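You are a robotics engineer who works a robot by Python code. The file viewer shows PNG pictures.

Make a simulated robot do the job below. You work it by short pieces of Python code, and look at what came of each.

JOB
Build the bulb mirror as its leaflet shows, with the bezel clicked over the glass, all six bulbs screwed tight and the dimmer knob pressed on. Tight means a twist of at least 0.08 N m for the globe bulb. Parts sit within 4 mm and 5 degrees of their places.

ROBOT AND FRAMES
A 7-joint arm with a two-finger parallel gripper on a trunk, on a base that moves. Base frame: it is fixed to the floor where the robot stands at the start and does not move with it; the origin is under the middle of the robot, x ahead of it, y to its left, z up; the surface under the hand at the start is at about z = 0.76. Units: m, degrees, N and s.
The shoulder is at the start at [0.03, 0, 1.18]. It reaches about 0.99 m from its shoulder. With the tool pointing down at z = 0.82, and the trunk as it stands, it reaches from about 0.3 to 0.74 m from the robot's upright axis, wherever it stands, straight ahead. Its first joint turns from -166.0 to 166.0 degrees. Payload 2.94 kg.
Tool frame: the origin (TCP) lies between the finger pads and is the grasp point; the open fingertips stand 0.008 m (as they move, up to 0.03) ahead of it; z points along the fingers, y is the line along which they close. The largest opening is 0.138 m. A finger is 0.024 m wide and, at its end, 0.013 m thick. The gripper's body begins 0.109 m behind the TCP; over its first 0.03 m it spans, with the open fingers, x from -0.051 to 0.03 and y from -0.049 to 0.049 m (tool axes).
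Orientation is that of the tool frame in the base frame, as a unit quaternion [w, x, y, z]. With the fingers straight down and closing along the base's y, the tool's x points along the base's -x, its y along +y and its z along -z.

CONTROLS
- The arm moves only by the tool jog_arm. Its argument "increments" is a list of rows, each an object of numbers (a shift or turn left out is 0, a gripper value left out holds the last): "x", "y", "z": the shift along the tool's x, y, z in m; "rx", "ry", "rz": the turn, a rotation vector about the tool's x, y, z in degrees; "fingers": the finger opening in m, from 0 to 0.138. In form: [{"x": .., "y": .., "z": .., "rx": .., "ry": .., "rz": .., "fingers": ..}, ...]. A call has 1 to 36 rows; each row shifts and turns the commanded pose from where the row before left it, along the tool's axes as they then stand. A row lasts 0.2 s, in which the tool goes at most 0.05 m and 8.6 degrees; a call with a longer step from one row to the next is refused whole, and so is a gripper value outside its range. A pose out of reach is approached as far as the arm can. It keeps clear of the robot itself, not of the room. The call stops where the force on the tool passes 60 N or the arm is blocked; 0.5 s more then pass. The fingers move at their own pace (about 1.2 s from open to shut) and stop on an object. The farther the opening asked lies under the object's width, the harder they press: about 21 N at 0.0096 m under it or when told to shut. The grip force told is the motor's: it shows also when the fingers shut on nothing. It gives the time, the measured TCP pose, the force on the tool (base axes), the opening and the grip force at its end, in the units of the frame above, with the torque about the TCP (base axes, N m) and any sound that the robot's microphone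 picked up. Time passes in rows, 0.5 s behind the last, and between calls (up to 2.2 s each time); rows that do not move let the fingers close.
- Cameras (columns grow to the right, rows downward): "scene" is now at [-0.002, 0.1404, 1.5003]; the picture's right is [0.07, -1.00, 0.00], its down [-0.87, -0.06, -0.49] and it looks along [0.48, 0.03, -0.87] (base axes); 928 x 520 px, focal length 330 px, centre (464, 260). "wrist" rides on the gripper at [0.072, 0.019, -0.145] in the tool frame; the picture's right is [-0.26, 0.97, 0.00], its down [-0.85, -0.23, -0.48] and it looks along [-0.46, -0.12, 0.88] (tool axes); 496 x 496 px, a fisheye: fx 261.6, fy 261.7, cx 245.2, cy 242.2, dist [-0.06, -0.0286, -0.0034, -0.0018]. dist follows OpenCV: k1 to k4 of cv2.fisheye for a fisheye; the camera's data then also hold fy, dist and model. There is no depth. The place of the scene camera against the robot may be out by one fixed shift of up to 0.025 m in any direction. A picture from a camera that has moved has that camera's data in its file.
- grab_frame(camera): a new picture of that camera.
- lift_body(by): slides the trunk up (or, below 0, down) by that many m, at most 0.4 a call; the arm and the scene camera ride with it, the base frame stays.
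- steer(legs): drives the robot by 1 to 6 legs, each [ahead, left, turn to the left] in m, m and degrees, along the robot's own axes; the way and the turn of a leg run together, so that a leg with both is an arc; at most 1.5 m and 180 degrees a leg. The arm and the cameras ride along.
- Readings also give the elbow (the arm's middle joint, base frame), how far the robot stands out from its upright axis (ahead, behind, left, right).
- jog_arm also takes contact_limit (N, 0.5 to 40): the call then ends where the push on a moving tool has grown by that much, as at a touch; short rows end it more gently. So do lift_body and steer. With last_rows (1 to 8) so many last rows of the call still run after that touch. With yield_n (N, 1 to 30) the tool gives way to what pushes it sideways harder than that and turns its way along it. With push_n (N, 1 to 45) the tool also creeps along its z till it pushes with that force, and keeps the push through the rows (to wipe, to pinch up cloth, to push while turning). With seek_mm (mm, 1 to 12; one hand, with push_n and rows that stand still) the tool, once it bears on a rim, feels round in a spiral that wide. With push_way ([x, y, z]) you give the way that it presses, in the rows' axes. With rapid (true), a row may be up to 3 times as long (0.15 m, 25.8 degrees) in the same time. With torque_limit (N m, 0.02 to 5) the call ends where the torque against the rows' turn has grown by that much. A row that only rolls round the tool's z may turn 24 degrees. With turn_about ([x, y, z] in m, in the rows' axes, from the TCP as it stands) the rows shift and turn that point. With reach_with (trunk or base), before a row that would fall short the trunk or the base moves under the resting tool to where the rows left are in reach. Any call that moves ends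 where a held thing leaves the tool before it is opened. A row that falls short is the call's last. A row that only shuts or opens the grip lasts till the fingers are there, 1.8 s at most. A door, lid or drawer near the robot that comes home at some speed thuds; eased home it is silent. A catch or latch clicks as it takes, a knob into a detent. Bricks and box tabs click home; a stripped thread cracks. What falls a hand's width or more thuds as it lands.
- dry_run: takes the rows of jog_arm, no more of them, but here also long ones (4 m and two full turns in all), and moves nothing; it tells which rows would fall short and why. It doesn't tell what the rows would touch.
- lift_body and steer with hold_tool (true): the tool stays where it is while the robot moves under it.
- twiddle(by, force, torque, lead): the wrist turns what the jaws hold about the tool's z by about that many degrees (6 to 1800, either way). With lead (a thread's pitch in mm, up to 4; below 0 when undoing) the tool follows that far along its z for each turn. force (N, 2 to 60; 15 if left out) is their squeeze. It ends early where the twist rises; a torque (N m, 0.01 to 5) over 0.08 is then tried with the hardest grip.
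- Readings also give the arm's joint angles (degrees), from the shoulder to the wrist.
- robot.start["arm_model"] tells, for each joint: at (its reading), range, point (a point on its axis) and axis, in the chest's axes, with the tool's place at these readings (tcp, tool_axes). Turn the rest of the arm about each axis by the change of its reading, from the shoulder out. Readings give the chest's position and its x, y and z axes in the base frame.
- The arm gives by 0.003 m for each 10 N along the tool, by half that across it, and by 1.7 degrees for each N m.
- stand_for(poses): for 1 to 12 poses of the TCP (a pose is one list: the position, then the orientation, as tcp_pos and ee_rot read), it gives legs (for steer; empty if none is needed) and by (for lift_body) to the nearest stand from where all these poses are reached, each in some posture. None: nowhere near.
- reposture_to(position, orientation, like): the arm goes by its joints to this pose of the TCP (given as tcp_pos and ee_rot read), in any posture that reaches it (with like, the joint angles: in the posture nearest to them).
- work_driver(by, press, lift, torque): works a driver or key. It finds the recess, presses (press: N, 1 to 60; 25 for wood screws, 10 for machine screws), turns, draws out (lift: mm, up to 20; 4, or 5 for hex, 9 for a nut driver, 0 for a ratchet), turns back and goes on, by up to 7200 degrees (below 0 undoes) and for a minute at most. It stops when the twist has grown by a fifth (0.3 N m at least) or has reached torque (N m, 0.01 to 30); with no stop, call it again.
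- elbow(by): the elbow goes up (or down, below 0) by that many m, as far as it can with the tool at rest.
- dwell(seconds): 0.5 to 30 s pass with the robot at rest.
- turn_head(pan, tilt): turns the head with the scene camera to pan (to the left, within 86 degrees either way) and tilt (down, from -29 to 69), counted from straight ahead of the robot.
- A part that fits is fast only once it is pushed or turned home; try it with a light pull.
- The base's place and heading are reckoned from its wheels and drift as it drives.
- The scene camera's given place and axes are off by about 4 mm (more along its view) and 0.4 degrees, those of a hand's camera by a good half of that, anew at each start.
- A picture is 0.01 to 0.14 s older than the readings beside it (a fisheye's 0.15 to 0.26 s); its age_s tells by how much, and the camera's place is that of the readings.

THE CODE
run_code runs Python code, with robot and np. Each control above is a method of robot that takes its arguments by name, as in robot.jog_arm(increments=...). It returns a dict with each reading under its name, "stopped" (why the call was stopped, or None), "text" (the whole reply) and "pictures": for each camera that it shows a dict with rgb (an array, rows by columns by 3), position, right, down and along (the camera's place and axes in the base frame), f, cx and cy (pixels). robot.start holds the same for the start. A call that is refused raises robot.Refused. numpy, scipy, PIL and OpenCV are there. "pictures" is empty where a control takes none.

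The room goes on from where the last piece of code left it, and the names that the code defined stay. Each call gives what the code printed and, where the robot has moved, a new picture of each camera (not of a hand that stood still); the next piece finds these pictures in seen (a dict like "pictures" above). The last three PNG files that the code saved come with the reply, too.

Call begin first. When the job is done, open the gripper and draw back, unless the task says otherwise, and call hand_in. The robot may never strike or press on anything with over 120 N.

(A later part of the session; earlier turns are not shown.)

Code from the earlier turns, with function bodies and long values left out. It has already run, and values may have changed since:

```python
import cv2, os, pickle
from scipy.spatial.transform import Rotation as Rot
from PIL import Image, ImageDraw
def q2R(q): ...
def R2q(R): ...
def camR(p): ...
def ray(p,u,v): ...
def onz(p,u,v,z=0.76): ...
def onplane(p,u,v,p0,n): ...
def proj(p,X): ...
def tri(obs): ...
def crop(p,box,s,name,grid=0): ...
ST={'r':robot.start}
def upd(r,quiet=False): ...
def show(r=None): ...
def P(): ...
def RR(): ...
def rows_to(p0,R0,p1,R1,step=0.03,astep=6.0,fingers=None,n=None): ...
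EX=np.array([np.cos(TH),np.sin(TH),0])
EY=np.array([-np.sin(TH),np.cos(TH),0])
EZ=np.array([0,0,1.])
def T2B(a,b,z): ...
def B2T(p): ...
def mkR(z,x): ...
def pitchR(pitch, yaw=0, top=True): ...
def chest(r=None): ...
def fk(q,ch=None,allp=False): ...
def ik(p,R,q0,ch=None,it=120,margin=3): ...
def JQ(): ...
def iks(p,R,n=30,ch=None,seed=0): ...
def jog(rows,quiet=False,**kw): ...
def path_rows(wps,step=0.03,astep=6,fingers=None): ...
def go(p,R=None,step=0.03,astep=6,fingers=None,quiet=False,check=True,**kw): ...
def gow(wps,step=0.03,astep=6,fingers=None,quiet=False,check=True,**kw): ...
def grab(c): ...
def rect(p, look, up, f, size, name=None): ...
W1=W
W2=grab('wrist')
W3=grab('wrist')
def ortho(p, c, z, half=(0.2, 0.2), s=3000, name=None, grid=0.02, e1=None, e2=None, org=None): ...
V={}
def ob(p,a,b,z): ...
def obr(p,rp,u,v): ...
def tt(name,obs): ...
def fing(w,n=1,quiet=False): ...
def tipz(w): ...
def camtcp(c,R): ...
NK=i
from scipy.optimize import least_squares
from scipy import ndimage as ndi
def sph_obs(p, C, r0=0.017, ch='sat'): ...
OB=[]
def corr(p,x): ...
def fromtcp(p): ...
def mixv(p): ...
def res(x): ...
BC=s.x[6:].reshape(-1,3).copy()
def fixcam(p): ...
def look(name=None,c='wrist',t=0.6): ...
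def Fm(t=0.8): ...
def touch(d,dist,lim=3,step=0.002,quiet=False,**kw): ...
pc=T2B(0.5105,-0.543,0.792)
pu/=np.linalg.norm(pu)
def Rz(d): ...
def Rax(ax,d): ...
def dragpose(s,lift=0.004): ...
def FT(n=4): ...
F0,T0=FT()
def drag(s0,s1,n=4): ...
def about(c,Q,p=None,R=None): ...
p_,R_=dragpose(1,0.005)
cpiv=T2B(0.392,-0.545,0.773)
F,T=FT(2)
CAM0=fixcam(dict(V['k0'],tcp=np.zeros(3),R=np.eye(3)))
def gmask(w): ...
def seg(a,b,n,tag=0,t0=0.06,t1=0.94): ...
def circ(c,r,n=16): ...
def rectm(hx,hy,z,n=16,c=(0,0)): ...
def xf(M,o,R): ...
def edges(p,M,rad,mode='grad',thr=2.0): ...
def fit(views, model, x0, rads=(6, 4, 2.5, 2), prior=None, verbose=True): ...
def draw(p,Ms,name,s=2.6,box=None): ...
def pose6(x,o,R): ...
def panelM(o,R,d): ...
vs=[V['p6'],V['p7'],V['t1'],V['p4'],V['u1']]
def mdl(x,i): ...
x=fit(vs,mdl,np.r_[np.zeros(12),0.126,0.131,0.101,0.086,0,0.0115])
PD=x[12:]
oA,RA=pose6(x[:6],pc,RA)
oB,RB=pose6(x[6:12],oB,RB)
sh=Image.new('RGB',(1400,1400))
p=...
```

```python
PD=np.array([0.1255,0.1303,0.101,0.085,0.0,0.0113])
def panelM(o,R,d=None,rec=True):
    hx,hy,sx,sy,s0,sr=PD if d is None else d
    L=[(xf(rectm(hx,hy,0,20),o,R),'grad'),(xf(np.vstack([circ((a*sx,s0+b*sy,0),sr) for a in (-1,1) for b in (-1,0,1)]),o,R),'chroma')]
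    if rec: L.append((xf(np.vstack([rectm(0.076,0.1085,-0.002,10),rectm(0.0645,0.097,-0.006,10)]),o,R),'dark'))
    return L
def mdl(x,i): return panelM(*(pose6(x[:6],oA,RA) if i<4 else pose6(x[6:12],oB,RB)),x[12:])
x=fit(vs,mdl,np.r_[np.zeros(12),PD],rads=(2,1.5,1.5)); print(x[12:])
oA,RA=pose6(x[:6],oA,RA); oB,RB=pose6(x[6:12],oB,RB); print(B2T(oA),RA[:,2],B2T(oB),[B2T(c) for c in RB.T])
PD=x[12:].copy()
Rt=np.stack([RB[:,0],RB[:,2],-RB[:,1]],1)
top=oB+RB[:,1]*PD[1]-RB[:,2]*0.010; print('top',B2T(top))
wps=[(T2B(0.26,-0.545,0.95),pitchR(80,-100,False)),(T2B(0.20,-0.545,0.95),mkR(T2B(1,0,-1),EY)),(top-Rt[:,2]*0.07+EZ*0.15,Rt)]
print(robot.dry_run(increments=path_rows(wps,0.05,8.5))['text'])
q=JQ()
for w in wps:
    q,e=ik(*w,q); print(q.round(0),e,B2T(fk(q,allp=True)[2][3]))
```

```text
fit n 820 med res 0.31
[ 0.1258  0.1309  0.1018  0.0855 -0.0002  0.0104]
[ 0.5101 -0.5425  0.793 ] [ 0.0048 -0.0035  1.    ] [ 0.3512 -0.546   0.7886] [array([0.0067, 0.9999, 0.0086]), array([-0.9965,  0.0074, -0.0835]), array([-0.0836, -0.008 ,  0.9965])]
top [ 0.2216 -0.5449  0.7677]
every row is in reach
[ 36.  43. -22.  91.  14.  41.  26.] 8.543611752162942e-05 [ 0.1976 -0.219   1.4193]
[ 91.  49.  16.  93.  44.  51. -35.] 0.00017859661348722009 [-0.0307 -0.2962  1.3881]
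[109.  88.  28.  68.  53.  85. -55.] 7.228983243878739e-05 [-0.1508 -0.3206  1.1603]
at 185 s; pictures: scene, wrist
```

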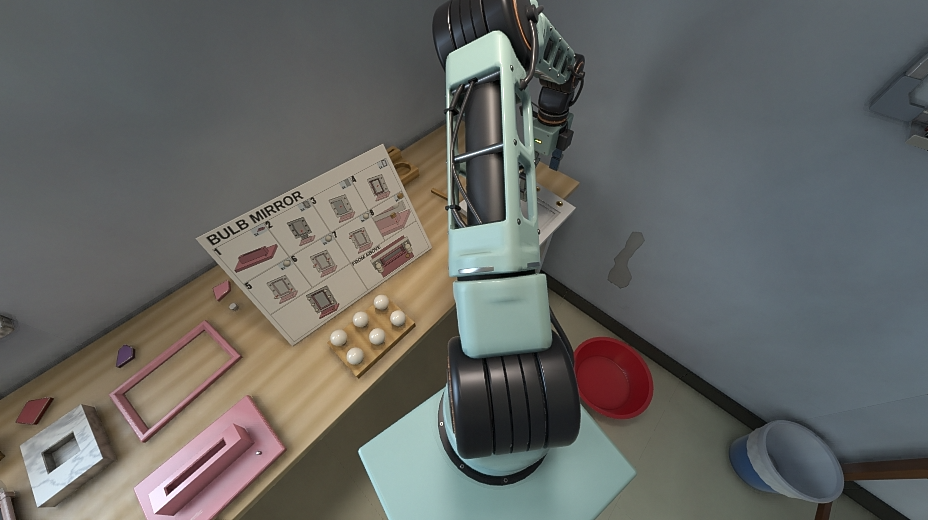

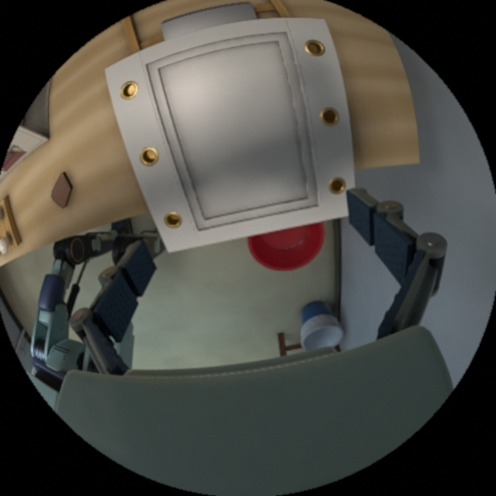

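```python
CMD=[P(),RR()]
def sync(a=1.0):
    CMD[0]=CMD[0]+a*(P()-CMD[0]); CMD[1]=Rot.from_rotvec(a*Rot.from_matrix(RR()@CMD[1].T).as_rotvec()).as_matrix()@CMD[1]
def jog(rows,quiet=False,blend=0.3,**kw):
    for i in range(0,len(rows),36):
        ch=rows[i:i+36]
        r=robot.jog_arm(increments=ch,**kw); upd(r,True)
        for w in ch:
            CMD[0]=CMD[0]+CMD[1]@np.array([w.get(k,0) for k in 'xyz']); CMD[1]=CMD[1]@Rot.from_rotvec(np.radians([w.get(k,0) for k in ('rx','ry','rz')])).as_matrix()
        if r['stopped'] or any(k in kw for k in ('push_n','yield_n','seek_mm')) or np.linalg.norm(P()-CMD[0])>0.012: sync(1.0)
        if r['stopped']: break
    if not r['stopped'] and blend and any(any(abs(w.get(k,0))>0 for k in ('x','y','z','rx','ry','rz')) for w in rows):
        upd(r,True)
        if np.linalg.norm(r['force'])<8: sync(blend)
    if not quiet: show(r)
    return r
def path_rows(wps,step=0.03,astep=6,fingers=None,settle=True):
    p,R=CMD[0].copy(),CMD[1].copy();rows=[]
    for w in wps:
        p1=np.array(w[0],float);R1=R if len(w)<2 or w[1] is None else w[1]
        rows+=rows_to(p,R,p1,R1,step,astep,fingers);p,R=p1,R1
    if settle and step>0.012 and len(rows)%36 not in (0,35): rows+=[dict(),dict()]
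    return rows
def touch(d,dist,lim=3,step=0.002,quiet=False,**kw):
    d=np.array(d,float); d/=np.linalg.norm(d)
    r=jog(rows_to(CMD[0],CMD[1],CMD[0]+d*dist,CMD[1],step),True,contact_limit=lim,**kw)
    f=Fm(0.6)
    if not quiet: print('touch',(r['stopped'] or 'none')[:60],'T',B2T(P()),'F',B2T(f),'w',ST['r']['grip_width'],r.get('sound',''))
    return r
def trunk(by,**kw):
    r=upd(robot.lift_body(by=by,**kw)); upd(robot.dwell(seconds=0.6),True); sync(); return r
gow(wps,astep=8,fingers=0.055); print(ST['r']['elbow'])
trunk(-0.11); p=look('u2'); print(ST['r']['elbow'])
def fitpanel(views,o,R,rads=(5,3,2,1.5),rec=True,pr=None):
    x=fit(views,lambda x,i:panelM(*pose6(x,o,R),rec=rec),np.zeros(6),rads,prior=pr); o,R=pose6(x,o,R)
    print('panel',B2T(o),[B2T(c) for c in R.T]); return o,R
draw(p,panelM(oB,RB),'a.png')
```

```text
t 189.9 pos [0.27, -0.4949, 0.9118] q [0.456, 0.428, 0.528, 0.575] F [-0.2, 1.1, 0.3] T [0.0, 0.02, 0.03] w 0.0549 gf 0.2 J [108.2, 87.1, 25.7, 68.7, 54.9, 85.5, -55.6]  
    mean force: [0.05, 0.13, 0.18] | joints allow a turn about the tool's z of: [230.0, -150.0]
   T [ 0.1518 -0.543   0.9118] err mm [-0.4  1.4 -0.1] [ 0.03  0.42 -0.01]
[-0.0679, -0.3474, 1.1661]
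t 192.0 pos [0.2708, -0.4957, 0.8041] q [0.456, 0.429, 0.528, 0.574] F [-1.1, 0.2, -0.1] T [-0.01, 0.01, 0.01] w 0.0549 gf 0.0 J [108.4, 86.6, 25.9, 69.3, 54.9, 85.2, -55.5]  
[-0.0695, -0.3462, 1.0561]
at 193 s; pictures: scene, wrist, a.png
```

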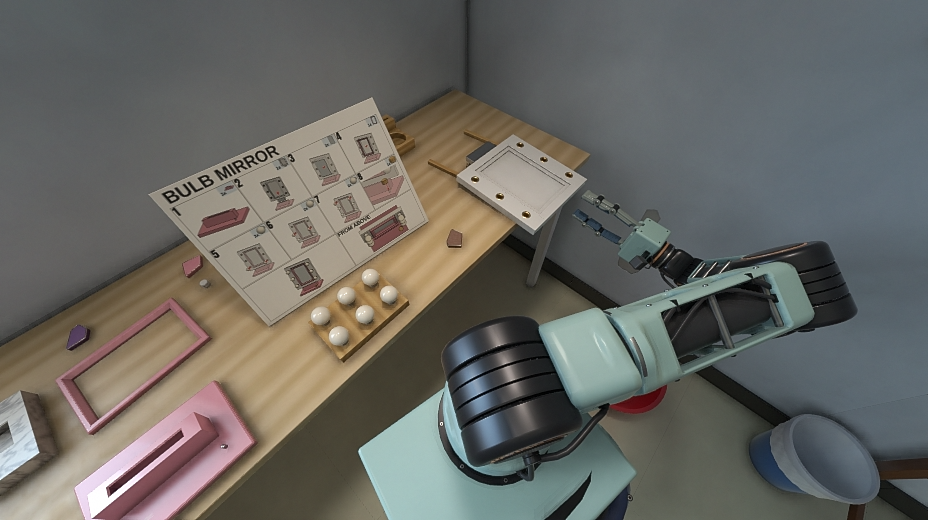

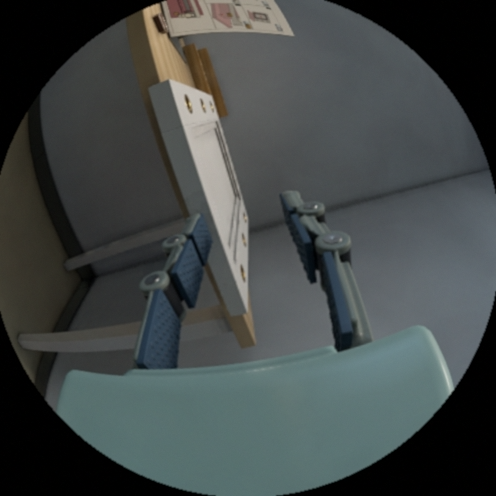

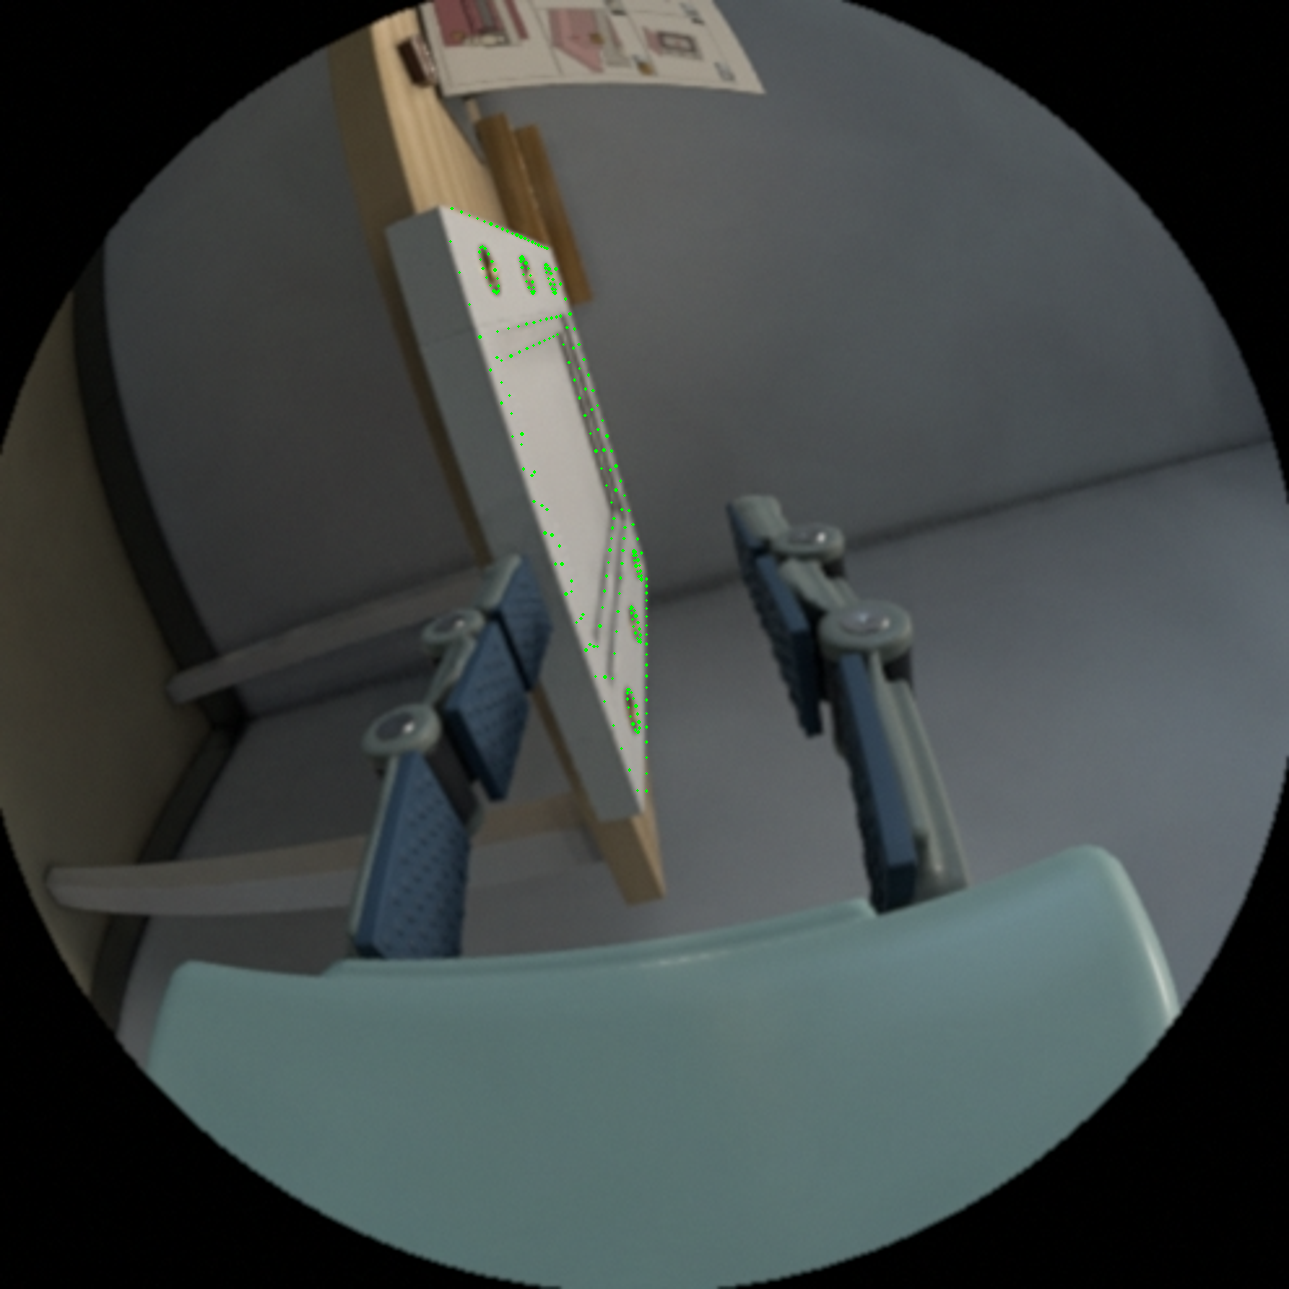

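```python
oB,RB=fitpanel([V['u1'],V['u2']],oB,RB,rads=(2,1.5,1.5),rec=False)
for i in range(NK): V['k%d'%i]=fixcam(V['k%d'%i])
cb=T2B(0.383,0.371,0.79)
sh=Image.new('RGB',(1500,1000)); RV={}
for i,k in enumerate(('k1','k2','k3','k6','g2','c2')):
    RV[k]=rect(V[k],cb,EZ if k!='c2' else EX,480*np.linalg.norm(V[k]['position']-cb)/0.26,(500,500)); sh.paste(Image.fromarray(RV[k]['rgb']),((i%3)*500,(i//3)*500))
sh.save('a.png')
```

```text
fit n 296 med res 0.2
panel [ 0.3509 -0.5461  0.7885] [array([0.0059, 0.9999, 0.0133]), array([-0.9961,  0.007 , -0.0884]), array([-0.0885, -0.0128,  0.996 ])]
at 193 s; pictures: a.png
```

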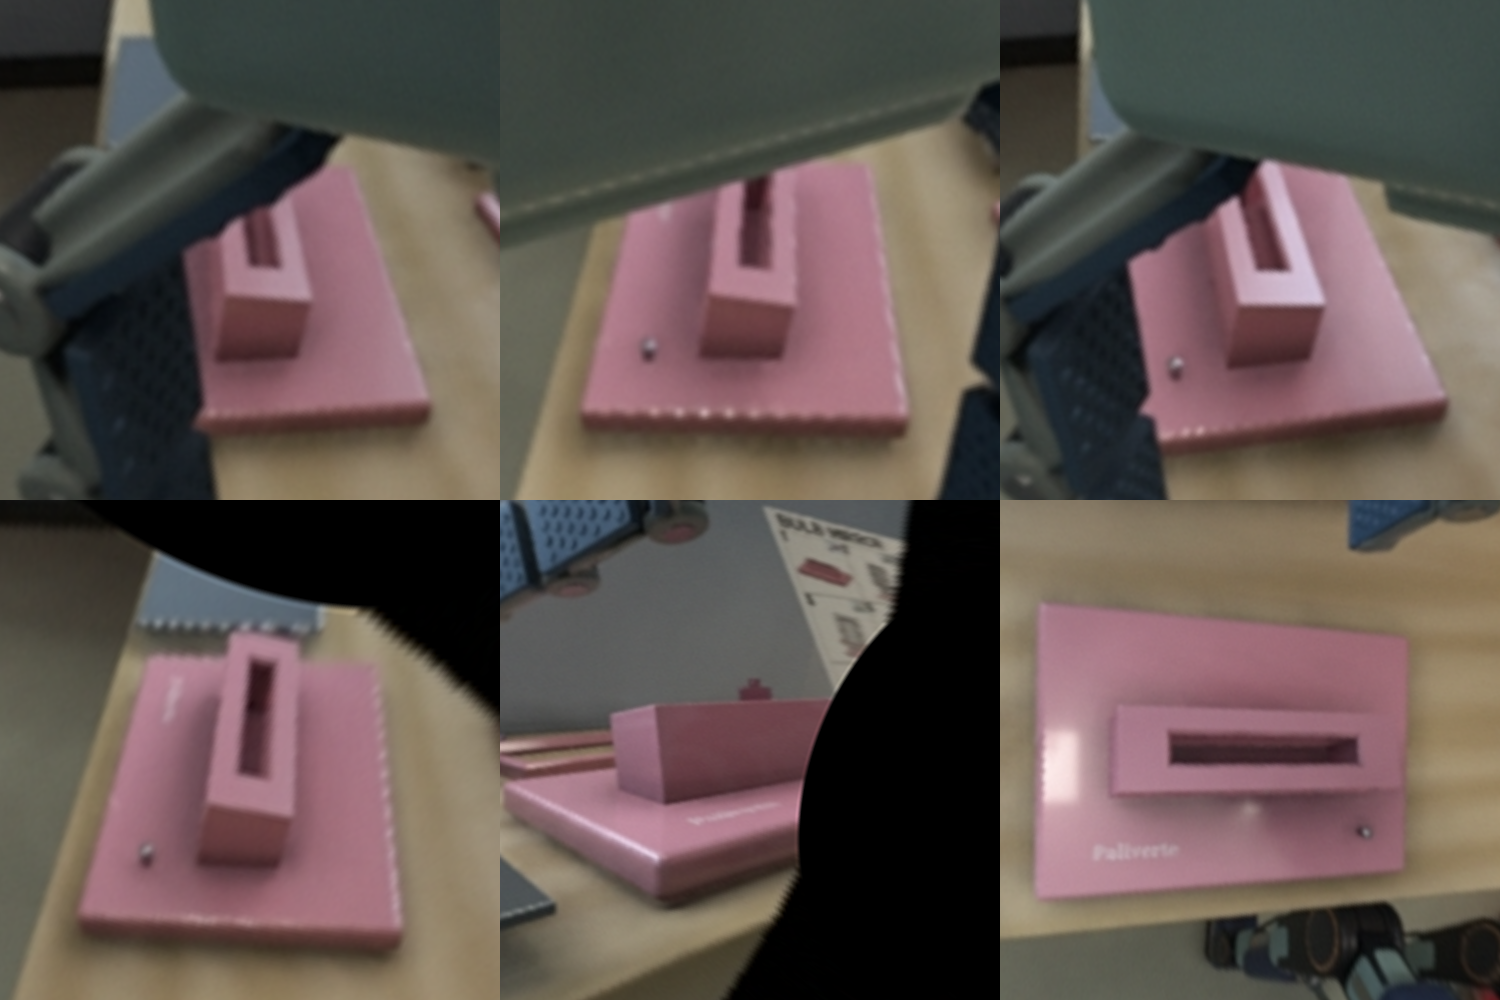

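```python
def slotframe(x):
    # frame like the panel's: X right, Y up along the slot, Z towards me
    R=Rz(np.degrees(x[3]*5))@Rax(EY,np.degrees(x[4]*5))@np.stack([-EY,EZ,-EX],1); return T2B(*x[:3]),R
def baseM(x,i=None,cam=None):
    o,R=slotframe(x); hl,hw,sl,sw=x[5:9]
    Rt_=np.stack([R[:,0],-R[:,2],R[:,1]],1)
    M=[rectm(hl,hw,0,12),rectm(sl,sw,0,12)]
    c=(cam-o)@Rt_
    for a in (-1,1):
        for b in (-1,1):
            if c[0]*a>hl+0.02 or c[1]*b>hw+0.02: M.append(seg((a*hl,b*hw,-0.004),(a*hl,b*hw,-0.03),6))
    return [(xf(np.vstack(M),o,Rt_),'grad')]
V['c1']['w']=0.138
bv=[V[k] for k in ('k1','k2','k3','k6','g2','c2','c1')]
xb=fit(bv,lambda x,i:baseM(x,i,bv[i]['position']),[0.384,0.371,0.817,-0.002,np.radians(10)/5,0.075,0.020,0.052,0.008],rads=(4,3,2,1.5))
print(xb,'tilt',np.degrees(xb[4]*5),'yaw',np.degrees(xb[3]*5))
sh=Image.new('RGB',(1500,1000))
for i,k in enumerate(('k1','k2','k3','k6','g2','c2')):
    sh.paste(draw(RV[k],baseM(xb,0,V[k]['position']),None,1),((i%3)*500,(i//3)*500))
sh.save('a.png')
```

```text
Traceback (most recent call last):
  File "code34", line 16, in <module>
    xb=fit(bv,lambda x,i:baseM(x,i,bv[i]['position']),[0.384,0.371,0.817,-0.002,np.radians(10)/5,0.075,0.020,0.052,0.008],rads=(4,3,2,1.5))
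  File "code30", line 54, in fit
    s=least_squares(res,x,loss='cauchy',f_scale=max(0.35,rad/5),x_scale=0.001); x=s.x
  File "code30", line 51, in res
    for (M,mode),(e,n,ok) in zip(model(x,i),E[i]): out.append((((proj(p,M[:,:3])-e)*n).sum(1))[ok])
                                                                 ~~~~~~~~~~~~~~~^~
ValueError: operands could not be broadcast together with shapes (108,2) (114,2)
at 193 s; pictures: none, as the robot has not moved
```

```python
xb0=np.array([0.384,0.371,0.817,-0.002,np.radians(10)/5,0.075,0.020,0.052,0.008])
def baseM(x,i=None,cam=None):
    o,R=slotframe(x); hl,hw,sl,sw=x[5:9]
    Rt_=np.stack([R[:,0],-R[:,2],R[:,1]],1)
    M=[rectm(hl,hw,0,12),rectm(sl,sw,0,12)]
    o0,R0=slotframe(xb0); c=(cam-o0)@np.stack([R0[:,0],-R0[:,2],R0[:,1]],1)
    for a in (-1,1):
        for b in (-1,1):
            if c[0]*a>0.1 or c[1]*b>0.045: M.append(seg((a*hl,b*hw,-0.004),(a*hl,b*hw,-0.03),6))
    return [(xf(np.vstack(M),o,Rt_),'grad')]
xb=fit(bv,lambda x,i:baseM(x,i,bv[i]['position']),xb0,rads=(4,3,2,1.5))
print(xb,'tilt',np.degrees(xb[4]*5),'yaw',np.degrees(xb[3]*5))
sh=Image.new('RGB',(1500,1000))
for i,k in enumerate(('k1','k2','k3','k6','g2','c2')):
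    sh.paste(draw(RV[k],baseM(xb,0,V[k]['position']),None,1),((i%3)*500,(i//3)*500))
sh.save('a.png')
```

```text
fit n 400 med res 0.32
[ 0.386   0.3711  0.8155 -0.0025  0.015   0.0748  0.0197  0.0505  0.0073] tilt 4.284913349851763 yaw -0.7047528741783459
at 193 s; pictures: a.png
```

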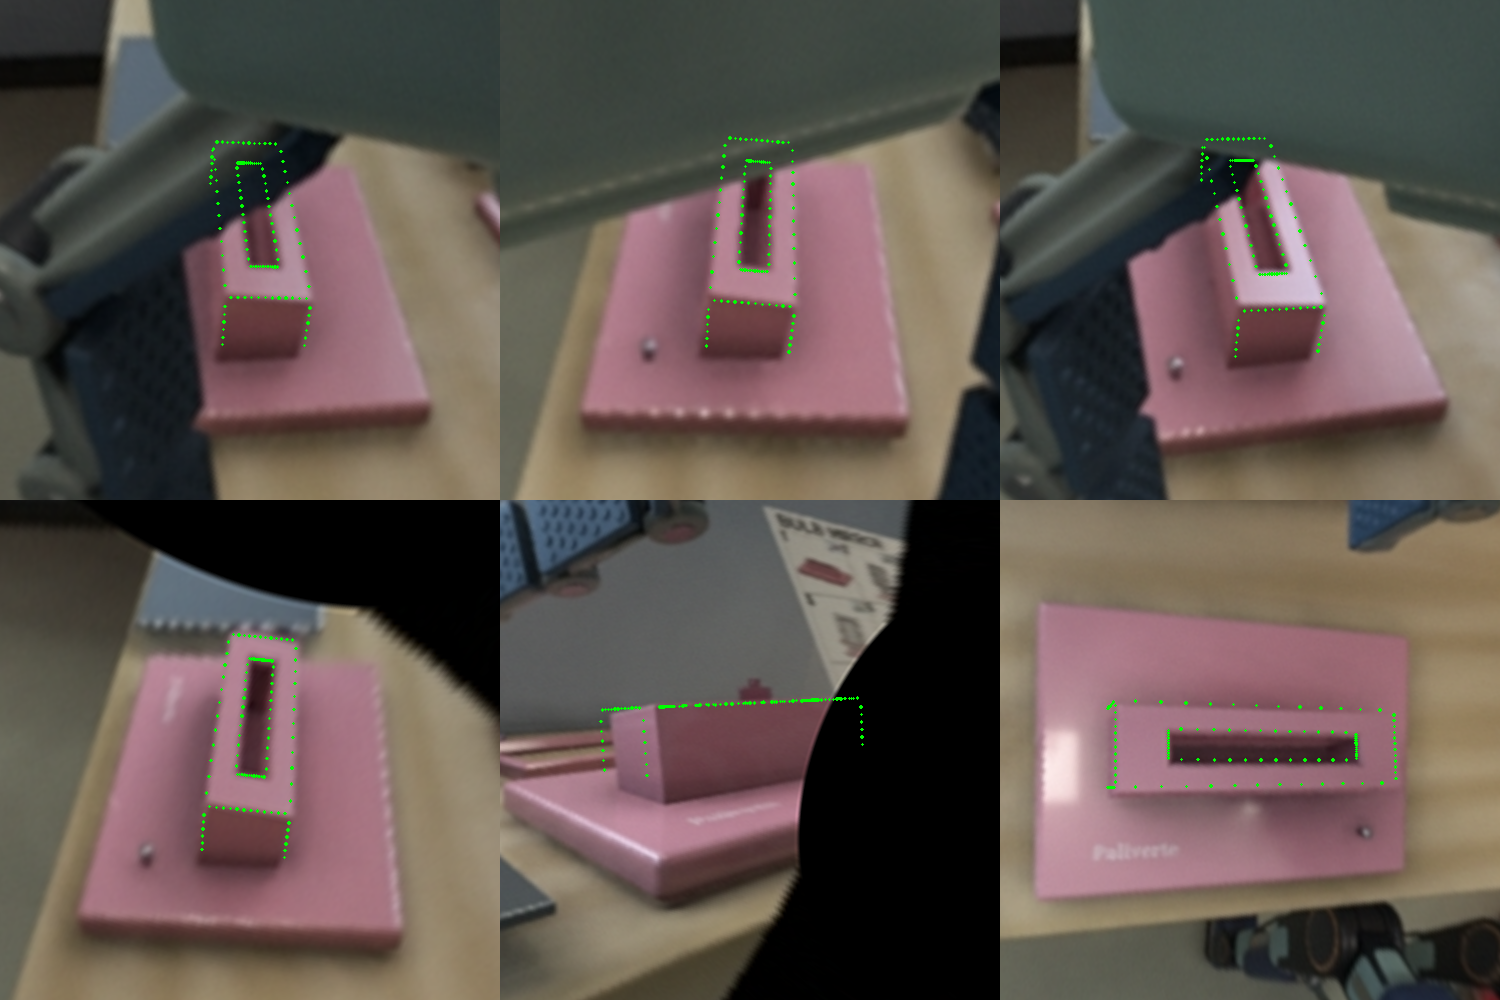

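```python
# leaflet plane
LA=tri([(V['k0'],368,182),(V['k3'],209,253),(V['k2'],148,213),(V['k7'],329,23)])[0]; print(B2T(LA))
le1=T2B(-0.105,-0.9945,0); le1/=np.linalg.norm(le1); lh=np.cross(EZ,le1); le2=lh*np.cos(np.radians(55))+EZ*np.sin(np.radians(55))
def planeimg(p,o,e1,e2,ext,s):
    u=np.arange(ext[0],ext[1],1/s);v=np.arange(ext[3],ext[2],-1/s)
    X=o+u[None,:,None]*e1+v[:,None,None]*e2; m=proj(p,X).astype(np.float32)
    im=cv2.remap(cv2.cvtColor(p['rgb'],cv2.COLOR_RGB2GRAY),m[...,0],m[...,1],cv2.INTER_CUBIC)
    mk=cv2.remap(1-gmask(p['w']),m[...,0],m[...,1],cv2.INTER_NEAREST)
    return im,mk,m
LI=[planeimg(V['k%d'%i],LA,le1,le2,(-0.02,0.42,-0.02,0.30),1500) for i in range(NK)]
sh=Image.new('L',(660*2,480*4))
for i,l in enumerate(LI): sh.paste(Image.fromarray(l[0]*l[1]),((i%2)*660,(i//2)*480))
sh.save('a.png')
```

```text
[0.4843 0.1375 0.7681]
at 193 s; pictures: a.png
```

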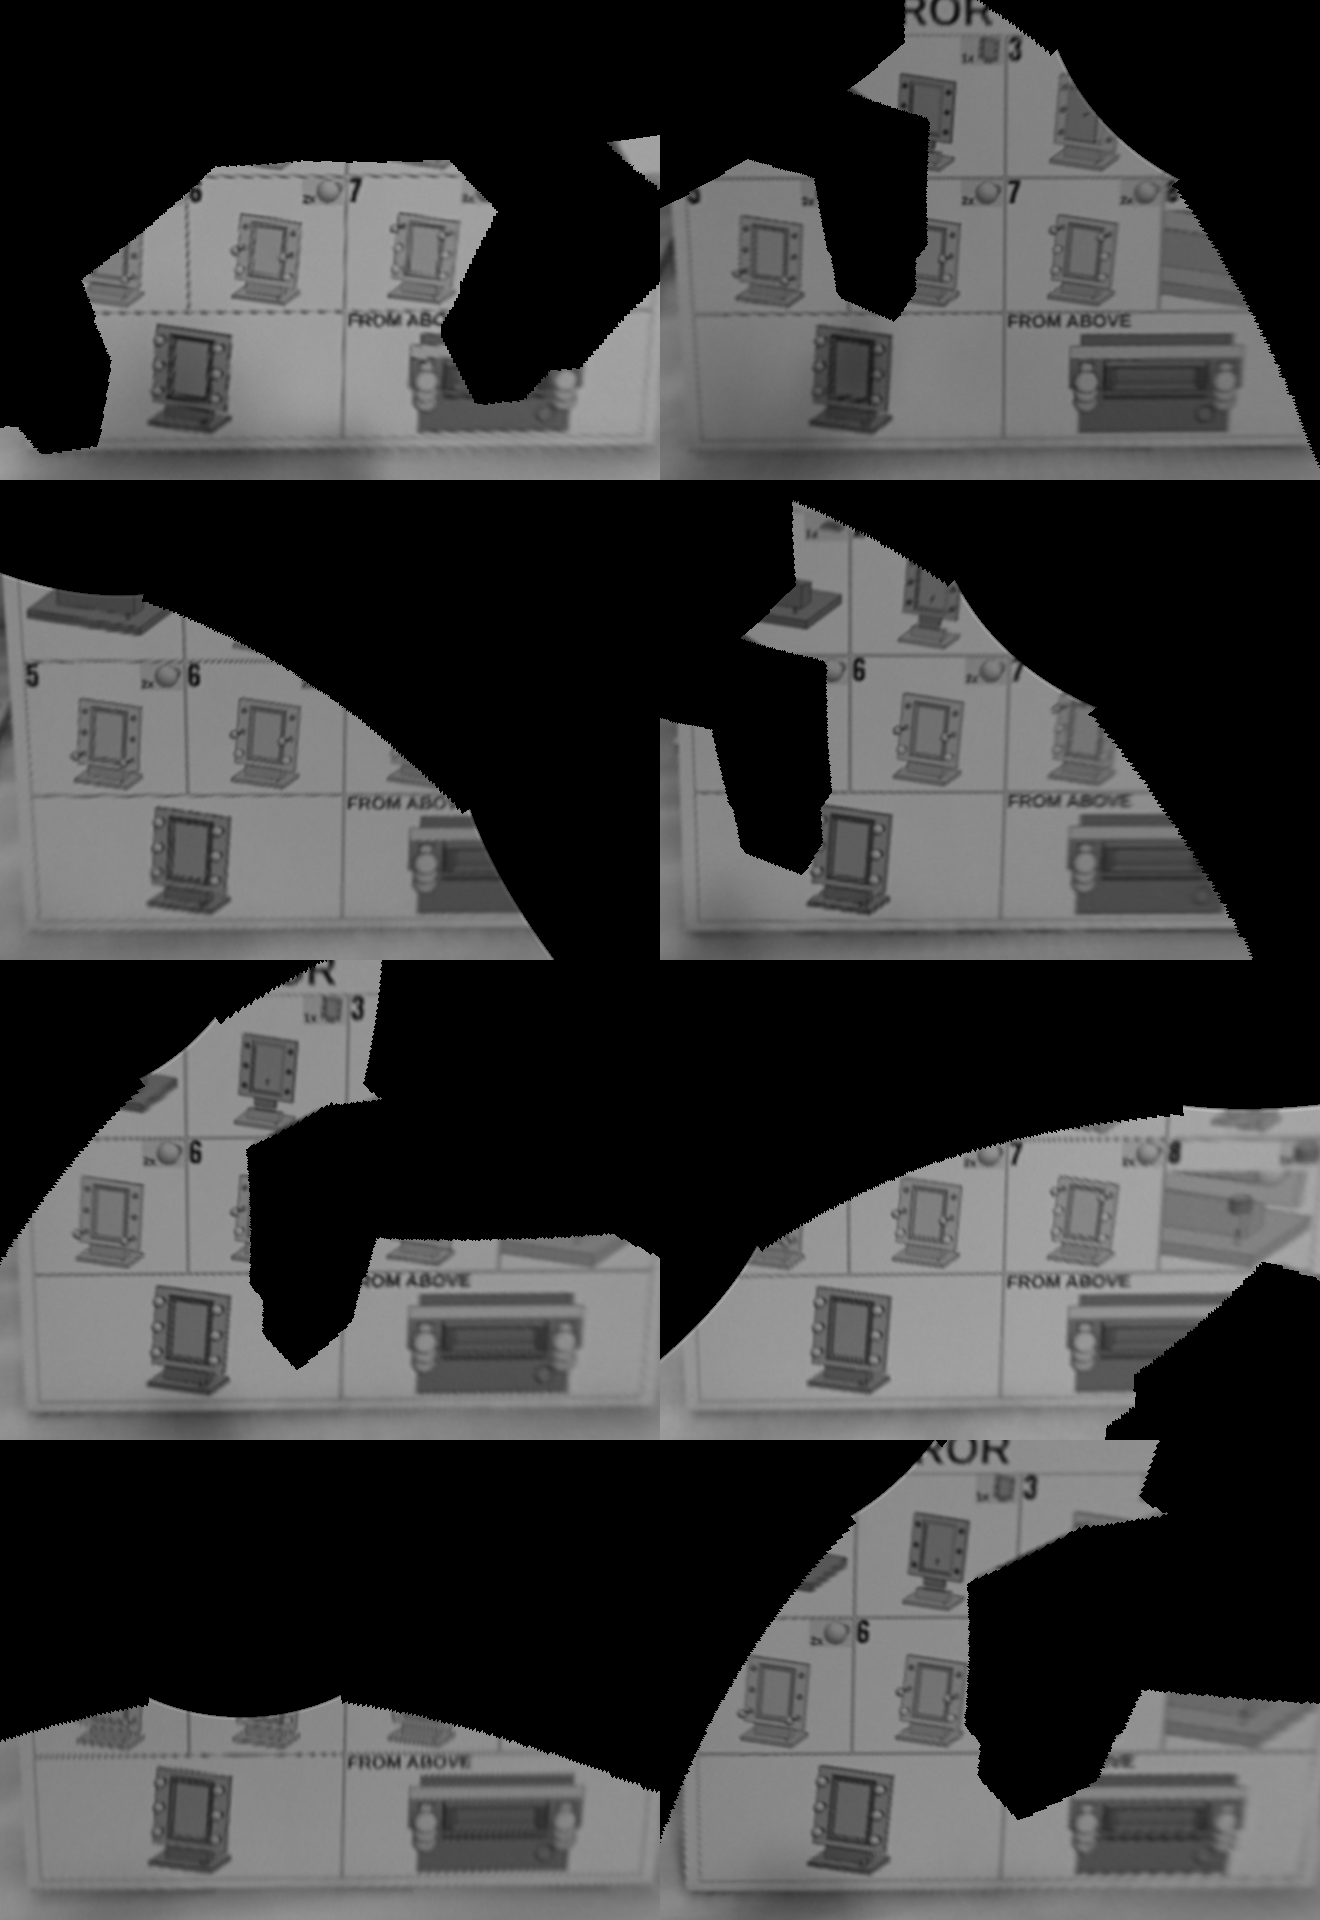

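```python
for w_ in (W1,W2,W3): w_['w']=0.138
XV=[dict(W1),dict(W2),dict(W3)]
LI=LI[:NK]+[planeimg(p,LA,le1,le2,(-0.02,0.42,-0.02,0.30),1500) for p in XV]
def hp(im): f=im.astype(np.float32); return (cv2.GaussianBlur(f,(0,0),1.5)/(cv2.GaussianBlur(f,(0,0),8)+1)).astype(np.float32)
HP=[hp(l[0]) for l in LI]; MK=[cv2.erode(l[1],np.ones((45,45),np.uint8)) for l in LI]
tracks=[]; used=np.zeros((480,660),np.uint8)
for ref in (10,9,8):
    pts=cv2.goodFeaturesToTrack(HP[ref],120,0.04,22,mask=(MK[ref]*(1-used)).astype(np.uint8),blockSize=15)
    for (u,v) in pts.reshape(-1,2).astype(int):
        if not(30<u<630 and 30<v<452): continue
        cv2.circle(used,(int(u),int(v)),22,1,-1)
        t=HP[ref][v-15:v+16,u-15:u+16]; tr=[]
        for i in range(len(LI)):
            if not MK[i][v,u]: continue
            S=HP[i][v-25:v+26,u-25:u+26]
            if S.shape!=(51,51): continue
            c=cv2.matchTemplate(S,t,cv2.TM_CCOEFF_NORMED); y,x=np.unravel_index(c.argmax(),c.shape)
            if c.max()<0.85 or not(0<x<20 and 0<y<20): continue
            dx=0.5*(c[y,x-1]-c[y,x+1])/(c[y,x-1]-2*c[y,x]+c[y,x+1]);dy=0.5*(c[y-1,x]-c[y+1,x])/(c[y-1,x]-2*c[y,x]+c[y+1,x])
            X=LA+(-0.02+(u+x-10+dx)/1500)*le1+(0.30-(v+y-10+dy)/1500)*le2
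            tr.append((i,proj(([V['k%d'%k] for k in range(NK)]+XV)[i],X)))
        if len(tr)>=3: tracks.append((X,tr))
print(len(tracks),sum(len(t[1]) for t in tracks))
BV=[fromtcp(V['k%d'%i]) for i in range(NK)]+XV
obs=[(i,j,uv) for i,j,uv in OB]+[(i,6+j,uv) for j,t in enumerate(tracks) for i,uv in t[1]]
oi=np.array([o[0] for o in obs]);oj=np.array([o[1] for o in obs]);ouv=np.array([o[2] for o in obs])
X0=np.vstack([BC,[t[0] for t in tracks]]); nv=len(BV)
def intr(p,k):
    q=dict(p);q['f']=261.6*(1+k[0]);q['fy']=261.7*(1+k[0]+k[4]);q['cx']=245.2+k[1]*260;q['cy']=242.2+k[2]*260;q['dist']=np.array([-0.06+k[3],-0.0286,-0.0034,-0.0018]);return q
def res(x,si):
    X=x[11+6*nv:].reshape(-1,3);r=np.zeros((len(obs),2));pr=[]
    for i,p in enumerate(BV):
        e=x[11+6*i:17+6*i]; m=oi==i
        r[m]=proj(intr(corr(corr(p,x[:6]),e),x[6:11]),X[oj[m]])-ouv[m]; k=1 if i<NK else 2
        pr.append(np.r_[e[:3]/0.0006/k,e[3:]/0.002/k])
    return np.r_[r.ravel()/0.2,np.concatenate(pr),x[:3]/0.002,x[3:6]/0.004,x[6:11]/si]
for si in (1e-6,0.02):
    s=least_squares(res,np.r_[np.zeros(11+6*nv),X0.ravel()],args=(si,),loss='soft_l1',x_scale=0.001,max_nfev=25)
    print('cost',s.cost,'rms',np.sqrt(np.mean(s.fun[:2*len(obs)]**2))*0.2,'HE',s.x[:3]*1000,np.degrees(s.x[3:6]),'intr',s.x[6:11])
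    print((s.x[11:11+6*nv].reshape(-1,6)*[1000,1000,1000,57.3,57.3,57.3]).round(2))
cov=np.linalg.inv(s.jac.T@s.jac); print(np.sqrt(np.diag(cov))[:11])
```

```text
69 484
cost 118.93582962327301 rms 0.0940122534435299 HE [0.2513 0.367  0.5923] [ 0.2116  0.0697 -0.0407] intr [-0.  0.  0. -0. -0.]
[[ 0.28 -0.16  0.31 -0.01  0.05  0.04]
 [ 0.22  0.35 -0.06 -0.13  0.02  0.09]
 [-1.41 -0.45  0.07 -0.09 -0.02  0.01]
 [ 0.51  0.74  0.9   0.03 -0.01  0.03]
 [-0.16  0.19  0.28  0.03  0.08  0.09]
 [-0.14 -0.24 -0.52 -0.01 -0.    0.07]
 [ 0.1  -0.2  -0.46 -0.01 -0.1  -0.12]
 [ 0.3  -1.43 -1.25 -0.01  0.08 -0.11]
 [ 0.62  4.43 -0.38  0.49  0.24 -0.33]
 [-2.14  2.12  1.3   0.01 -0.2   0.14]
 [-1.42  0.85  3.1   0.18 -0.05 -0.08]]
cost 158.23508883745563 rms 0.16005792159780816 HE [ 0.1076  0.7761 -0.3187] [ 0.0885  0.2122 -0.0302] intr [ 0.0031  0.0022  0.0028 -0.0008 -0.0001]
[[ 0.34 -0.3   0.26  0.    0.03  0.03]
 [ 0.06  0.18 -0.09 -0.11  0.05  0.09]
 [-1.03 -0.6   0.25 -0.07 -0.06  0.01]
 [ 0.62  0.45  0.78  0.04  0.01 -0.01]
 [-0.23  0.36  0.11  0.05  0.09  0.08]
 [ 0.03 -0.13 -0.57 -0.02  0.01  0.07]
 [ 0.19 -0.04 -0.3   0.01 -0.07 -0.07]
 [ 0.33 -1.19 -1.4   0.    0.08 -0.15]
 [ 0.14  4.08 -0.76  0.42  0.29 -0.27]
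 [-2.57  1.74  1.33 -0.05 -0.14  0.21]
 [-1.27  0.44  3.14  0.12 -0.09 -0.1 ]]
[0.0003 0.0009 0.0013 0.0013 0.0021 0.0028 0.0016 0.0006 0.0014 0.0006 0.0005]
at 193 s; pictures: none, as the robot has not moved
```

```python
XC=np.r_[np.array([0.25,0.45,0.3])/1000,np.radians([0.19,0.08,-0.04])]
CAM0=fixcam(dict(V['k0'],tcp=np.zeros(3),R=np.eye(3)))
for k,p in V.items():
    if 'tcp' in p and p.get('model')=='fisheye': V[k]=fixcam(p)
trunk(0.11)
def pr(pit): return mkR(EX*np.cos(np.radians(pit))-EZ*np.sin(np.radians(pit)),EY)
carry=[(T2B(0.27,-0.545,0.95),pr(20)),(T2B(0.29,-0.54,1.05),pr(45)),(T2B(0.32,-0.52,1.12),pr(70)),(T2B(0.35,-0.48,1.15),pr(90)),
       (T2B(0.38,-0.2,1.17),Rz(55)@pr(90)),(T2B(0.39,0.1,1.17),Rz(120)@pr(90)),(T2B(0.40,0.37,1.17),Rz(180)@pr(90))]
gow(carry[:4],astep=8,fingers=0.138); gow(carry[4:],astep=8); print(ST['r']['elbow'])
upd(robot.turn_head(pan=25,tilt=58),True)
RI=Rz(180)@pr(90)
go(T2B(0.385,0.42,0.90),RI); look('d1')
go(T2B(0.39,0.33,0.87),Rax(EX,20)@RI); look('d2')
go(T2B(0.35,0.42,0.88),Rax(EY,-15)@RI); look('d3')
sh=Image.new('RGB',(1500,500))
for i,k in enumerate(('d1','d2','d3')): sh.paste(draw(V[k],baseM(xb,0,V[k]['position']),None,1),(i*500,0))
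sh.save('a.png')
```

```text
t 195.0 pos [0.2726, -0.4967, 0.9114] q [0.455, 0.428, 0.529, 0.574] F [-0.9, -0.2, -0.6] T [-0.01, -0.01, 0.0] w 0.0549 gf 0.1 J [108.2, 87.5, 25.9, 68.4, 54.7, 85.3, -55.5]  
t 199.4 pos [0.4476, -0.3893, 1.1525] q [0.003, 0.625, 0.781, -0.001] F [-0.9, 0.4, 0.0] T [0.03, -0.01, 0.04] w 0.1381 gf 0.1 J [41.5, 32.0, -2.3, 70.7, 1.2, 76.9, 33.6]  
    mean force: [-0.18, 0.54, 0.73] | joints allow a turn about the tool's z of: [150.0, -230.0]
   T [ 0.3486 -0.48    1.1525] err mm [-1.4 -0.3  2.5] [-0.3  -0.2  -0.34]
t 206.3 pos [0.305, 0.4515, 1.1706] q [-0.001, 0.784, -0.621, 0.002] F [0.6, -0.1, -0.4] T [-0.03, 0.0, 0.03] w 0.1381 gf 0.1 J [-26.2, 31.8, 49.9, 79.3, -24.4, 79.8, -27.0]  
    mean force: [0.25, 0.48, 0.01] | joints allow a turn about the tool's z of: [220.0, -170.0]
   T [0.3987 0.3713 1.1706] err mm [-1.5  1.   0.6] [-0.05 -0.25  0.24]
[0.2055, 0.1155, 1.4706]
t 210.6 pos [0.2775, 0.4965, 0.901] q [-0.001, 0.784, -0.621, 0.002] F [-0.5, 0.0, 0.4] T [0.03, 0.01, -0.01] w 0.1381 gf 0.1 J [-38.6, 53.4, 37.5, 88.9, -39.0, 51.3, -13.0]  
    mean force: [0.09, 0.37, -0.72] | joints allow a turn about the tool's z of: [250.0, -170.0]
   T [0.3821 0.4214 0.901 ] err mm [-3.2  0.7  1. ] [-0.05 -0.25  0.24]
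t 212.5 pos [0.3061, 0.4097, 0.8699] q [-0.111, 0.77, -0.614, -0.135] F [0.1, -0.8, 0.4] T [0.01, -0.04, 0.0] w 0.1381 gf 0.1 J [-14.2, 48.9, 40.4, 115.4, -42.7, 17.4, -21.9]  
    mean force: [-0.32, -0.96, -0.4] | joints allow a turn about the tool's z of: [290.0, -170.0]
   T [0.3904 0.3303 0.8699] err mm [ 0.3  0.4 -0.1] [ 0.19 -0.26 -0.19]
t 214.7 pos [0.2453, 0.4872, 0.8804] q [-0.101, 0.775, -0.618, 0.081] F [0.5, -0.7, -0.2] T [-0.01, 0.01, 0.01] w 0.1381 gf 0.1 J [-57.1, 45.6, 20.3, 102.8, -50.4, 36.0, 10.1]  
    mean force: [0.22, -0.17, 0.25] | joints allow a turn about the tool's z of: [230.0, -190.0]
   T [0.3486 0.4195 0.8804] err mm [-1.3 -0.8  0.4] [-0.07  0.11 -0.14]
at 215 s; pictures: scene, wrist, a.png
```

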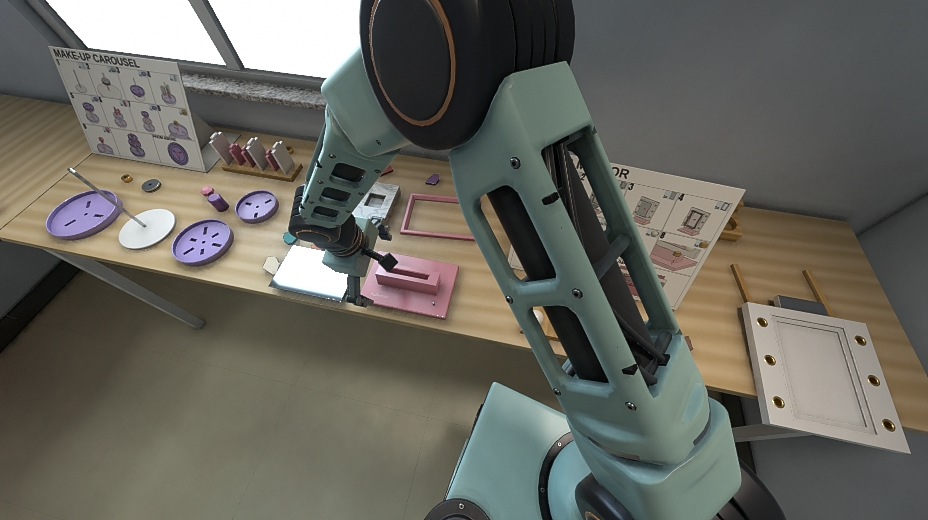

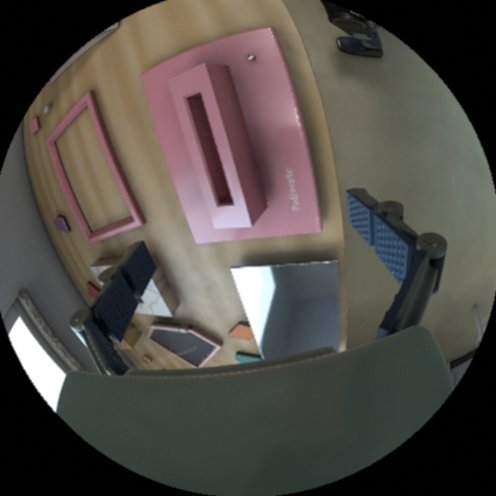

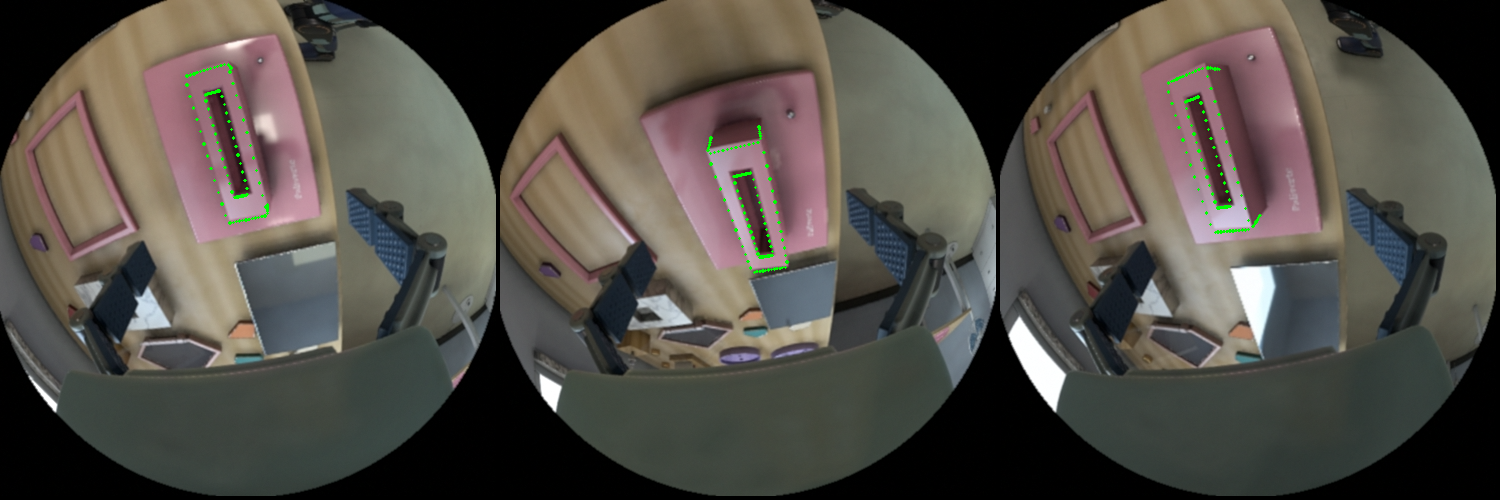

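```python
gow([(T2B(0.385,0.36,0.90),Rax(EX,20)@RI),(T2B(0.385,0.31,0.86),Rax(EX,55)@RI)]); look('d4')
def fitv(views,model,x0,rads=(4,3,2,1.5),prior=None,sp=0.0008,sr=0.002,verbose=True):
    x=np.r_[x0,np.zeros(6*len(views))]; n=len(x0)
    for rad in rads:
        E=[[edges(corr(p,x[n+6*i:n+6*i+6]),M,rad,mode) for M,mode in model(x[:n],i)] for i,p in enumerate(views)]
        def res(x):
            out=[]
            for i,p in enumerate(views):
                q=corr(p,x[n+6*i:n+6*i+6])
                for (M,mode),(e,nn,ok) in zip(model(x[:n],i),E[i]): out.append((((proj(q,M[:,:3])-e)*nn).sum(1))[ok])
            r=np.concatenate(out); fs=max(0.3,rad/5); r=np.sign(r)*np.sqrt(np.log1p((r/fs)**2))*0.7
            return np.r_[r,(x[n:].reshape(-1,6)/np.array([sp]*3+[sr]*3)).ravel(),prior(x[:n]) if prior else []]
        s=least_squares(res,x,x_scale=0.001,max_nfev=30); x=s.x
    if verbose:
        print('fitv n',len(s.fun),'med',np.median(np.abs(s.fun)).round(2),'view shifts mm',np.linalg.norm(x[n:].reshape(-1,6)[:,:3],axis=1).round(4)*1000)
    return x[:n],[corr(p,x[n+6*i:n+6*i+6]) for i,p in enumerate(views)]
bv=[V[k] for k in ('d1','d2','d3','d4','c2','k2')]
xb1=xb.copy(); xb1[4]=np.radians(9)/5
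xb,cv_=fitv(bv,lambda x,i:baseM(x,i,bv[i]['position']),xb1)
print(xb,'tilt',np.degrees(xb[4]*5),'yaw',np.degrees(xb[3]*5))
sh=Image.new('RGB',(1400,1400))
for i in range(4):
    rv=rect(cv_[i],T2B(0.384,0.37,0.80),EZ if i in(1,3) else EY,800,(700,700))
    sh.paste(draw(rv,baseM(xb,0,cv_[i]['position']),None,1),((i%2)*700,(i//2)*700))
sh.save('a.png')
ortho(cv_[3],(0.80,-0.385),-0.296,(0.04,0.05),9000,'b.png',0.01,EZ,-EX)
```

```text
t 217.9 pos [0.3048, 0.3904, 0.8599] q [-0.289, 0.695, -0.551, -0.36] F [0.9, 0.5, 0.5] T [-0.04, -0.03, 0.02] w 0.1381 gf 0.1 J [24.2, 82.2, 56.5, 122.5, -57.0, 3.8, -47.5]  
    mean force: [0.4, 0.04, 0.11] | joints allow a turn about the tool's z of: [350.0, -140.0]
   T [0.3848 0.3118 0.8599] err mm [-0.6  1.7 -0.1] [ 0.06 -0.28  0.04]
fitv n 582 med 0.39 view shifts mm [0.6 1.3 0.9 0.3 0.7 0.8]
[ 0.3846  0.3691  0.8153 -0.0021  0.0314  0.0752  0.02    0.0521  0.0077] tilt 8.997262100393236 yaw -0.5928453162057521
at 219 s; pictures: scene, wrist, a.png, b.png
```

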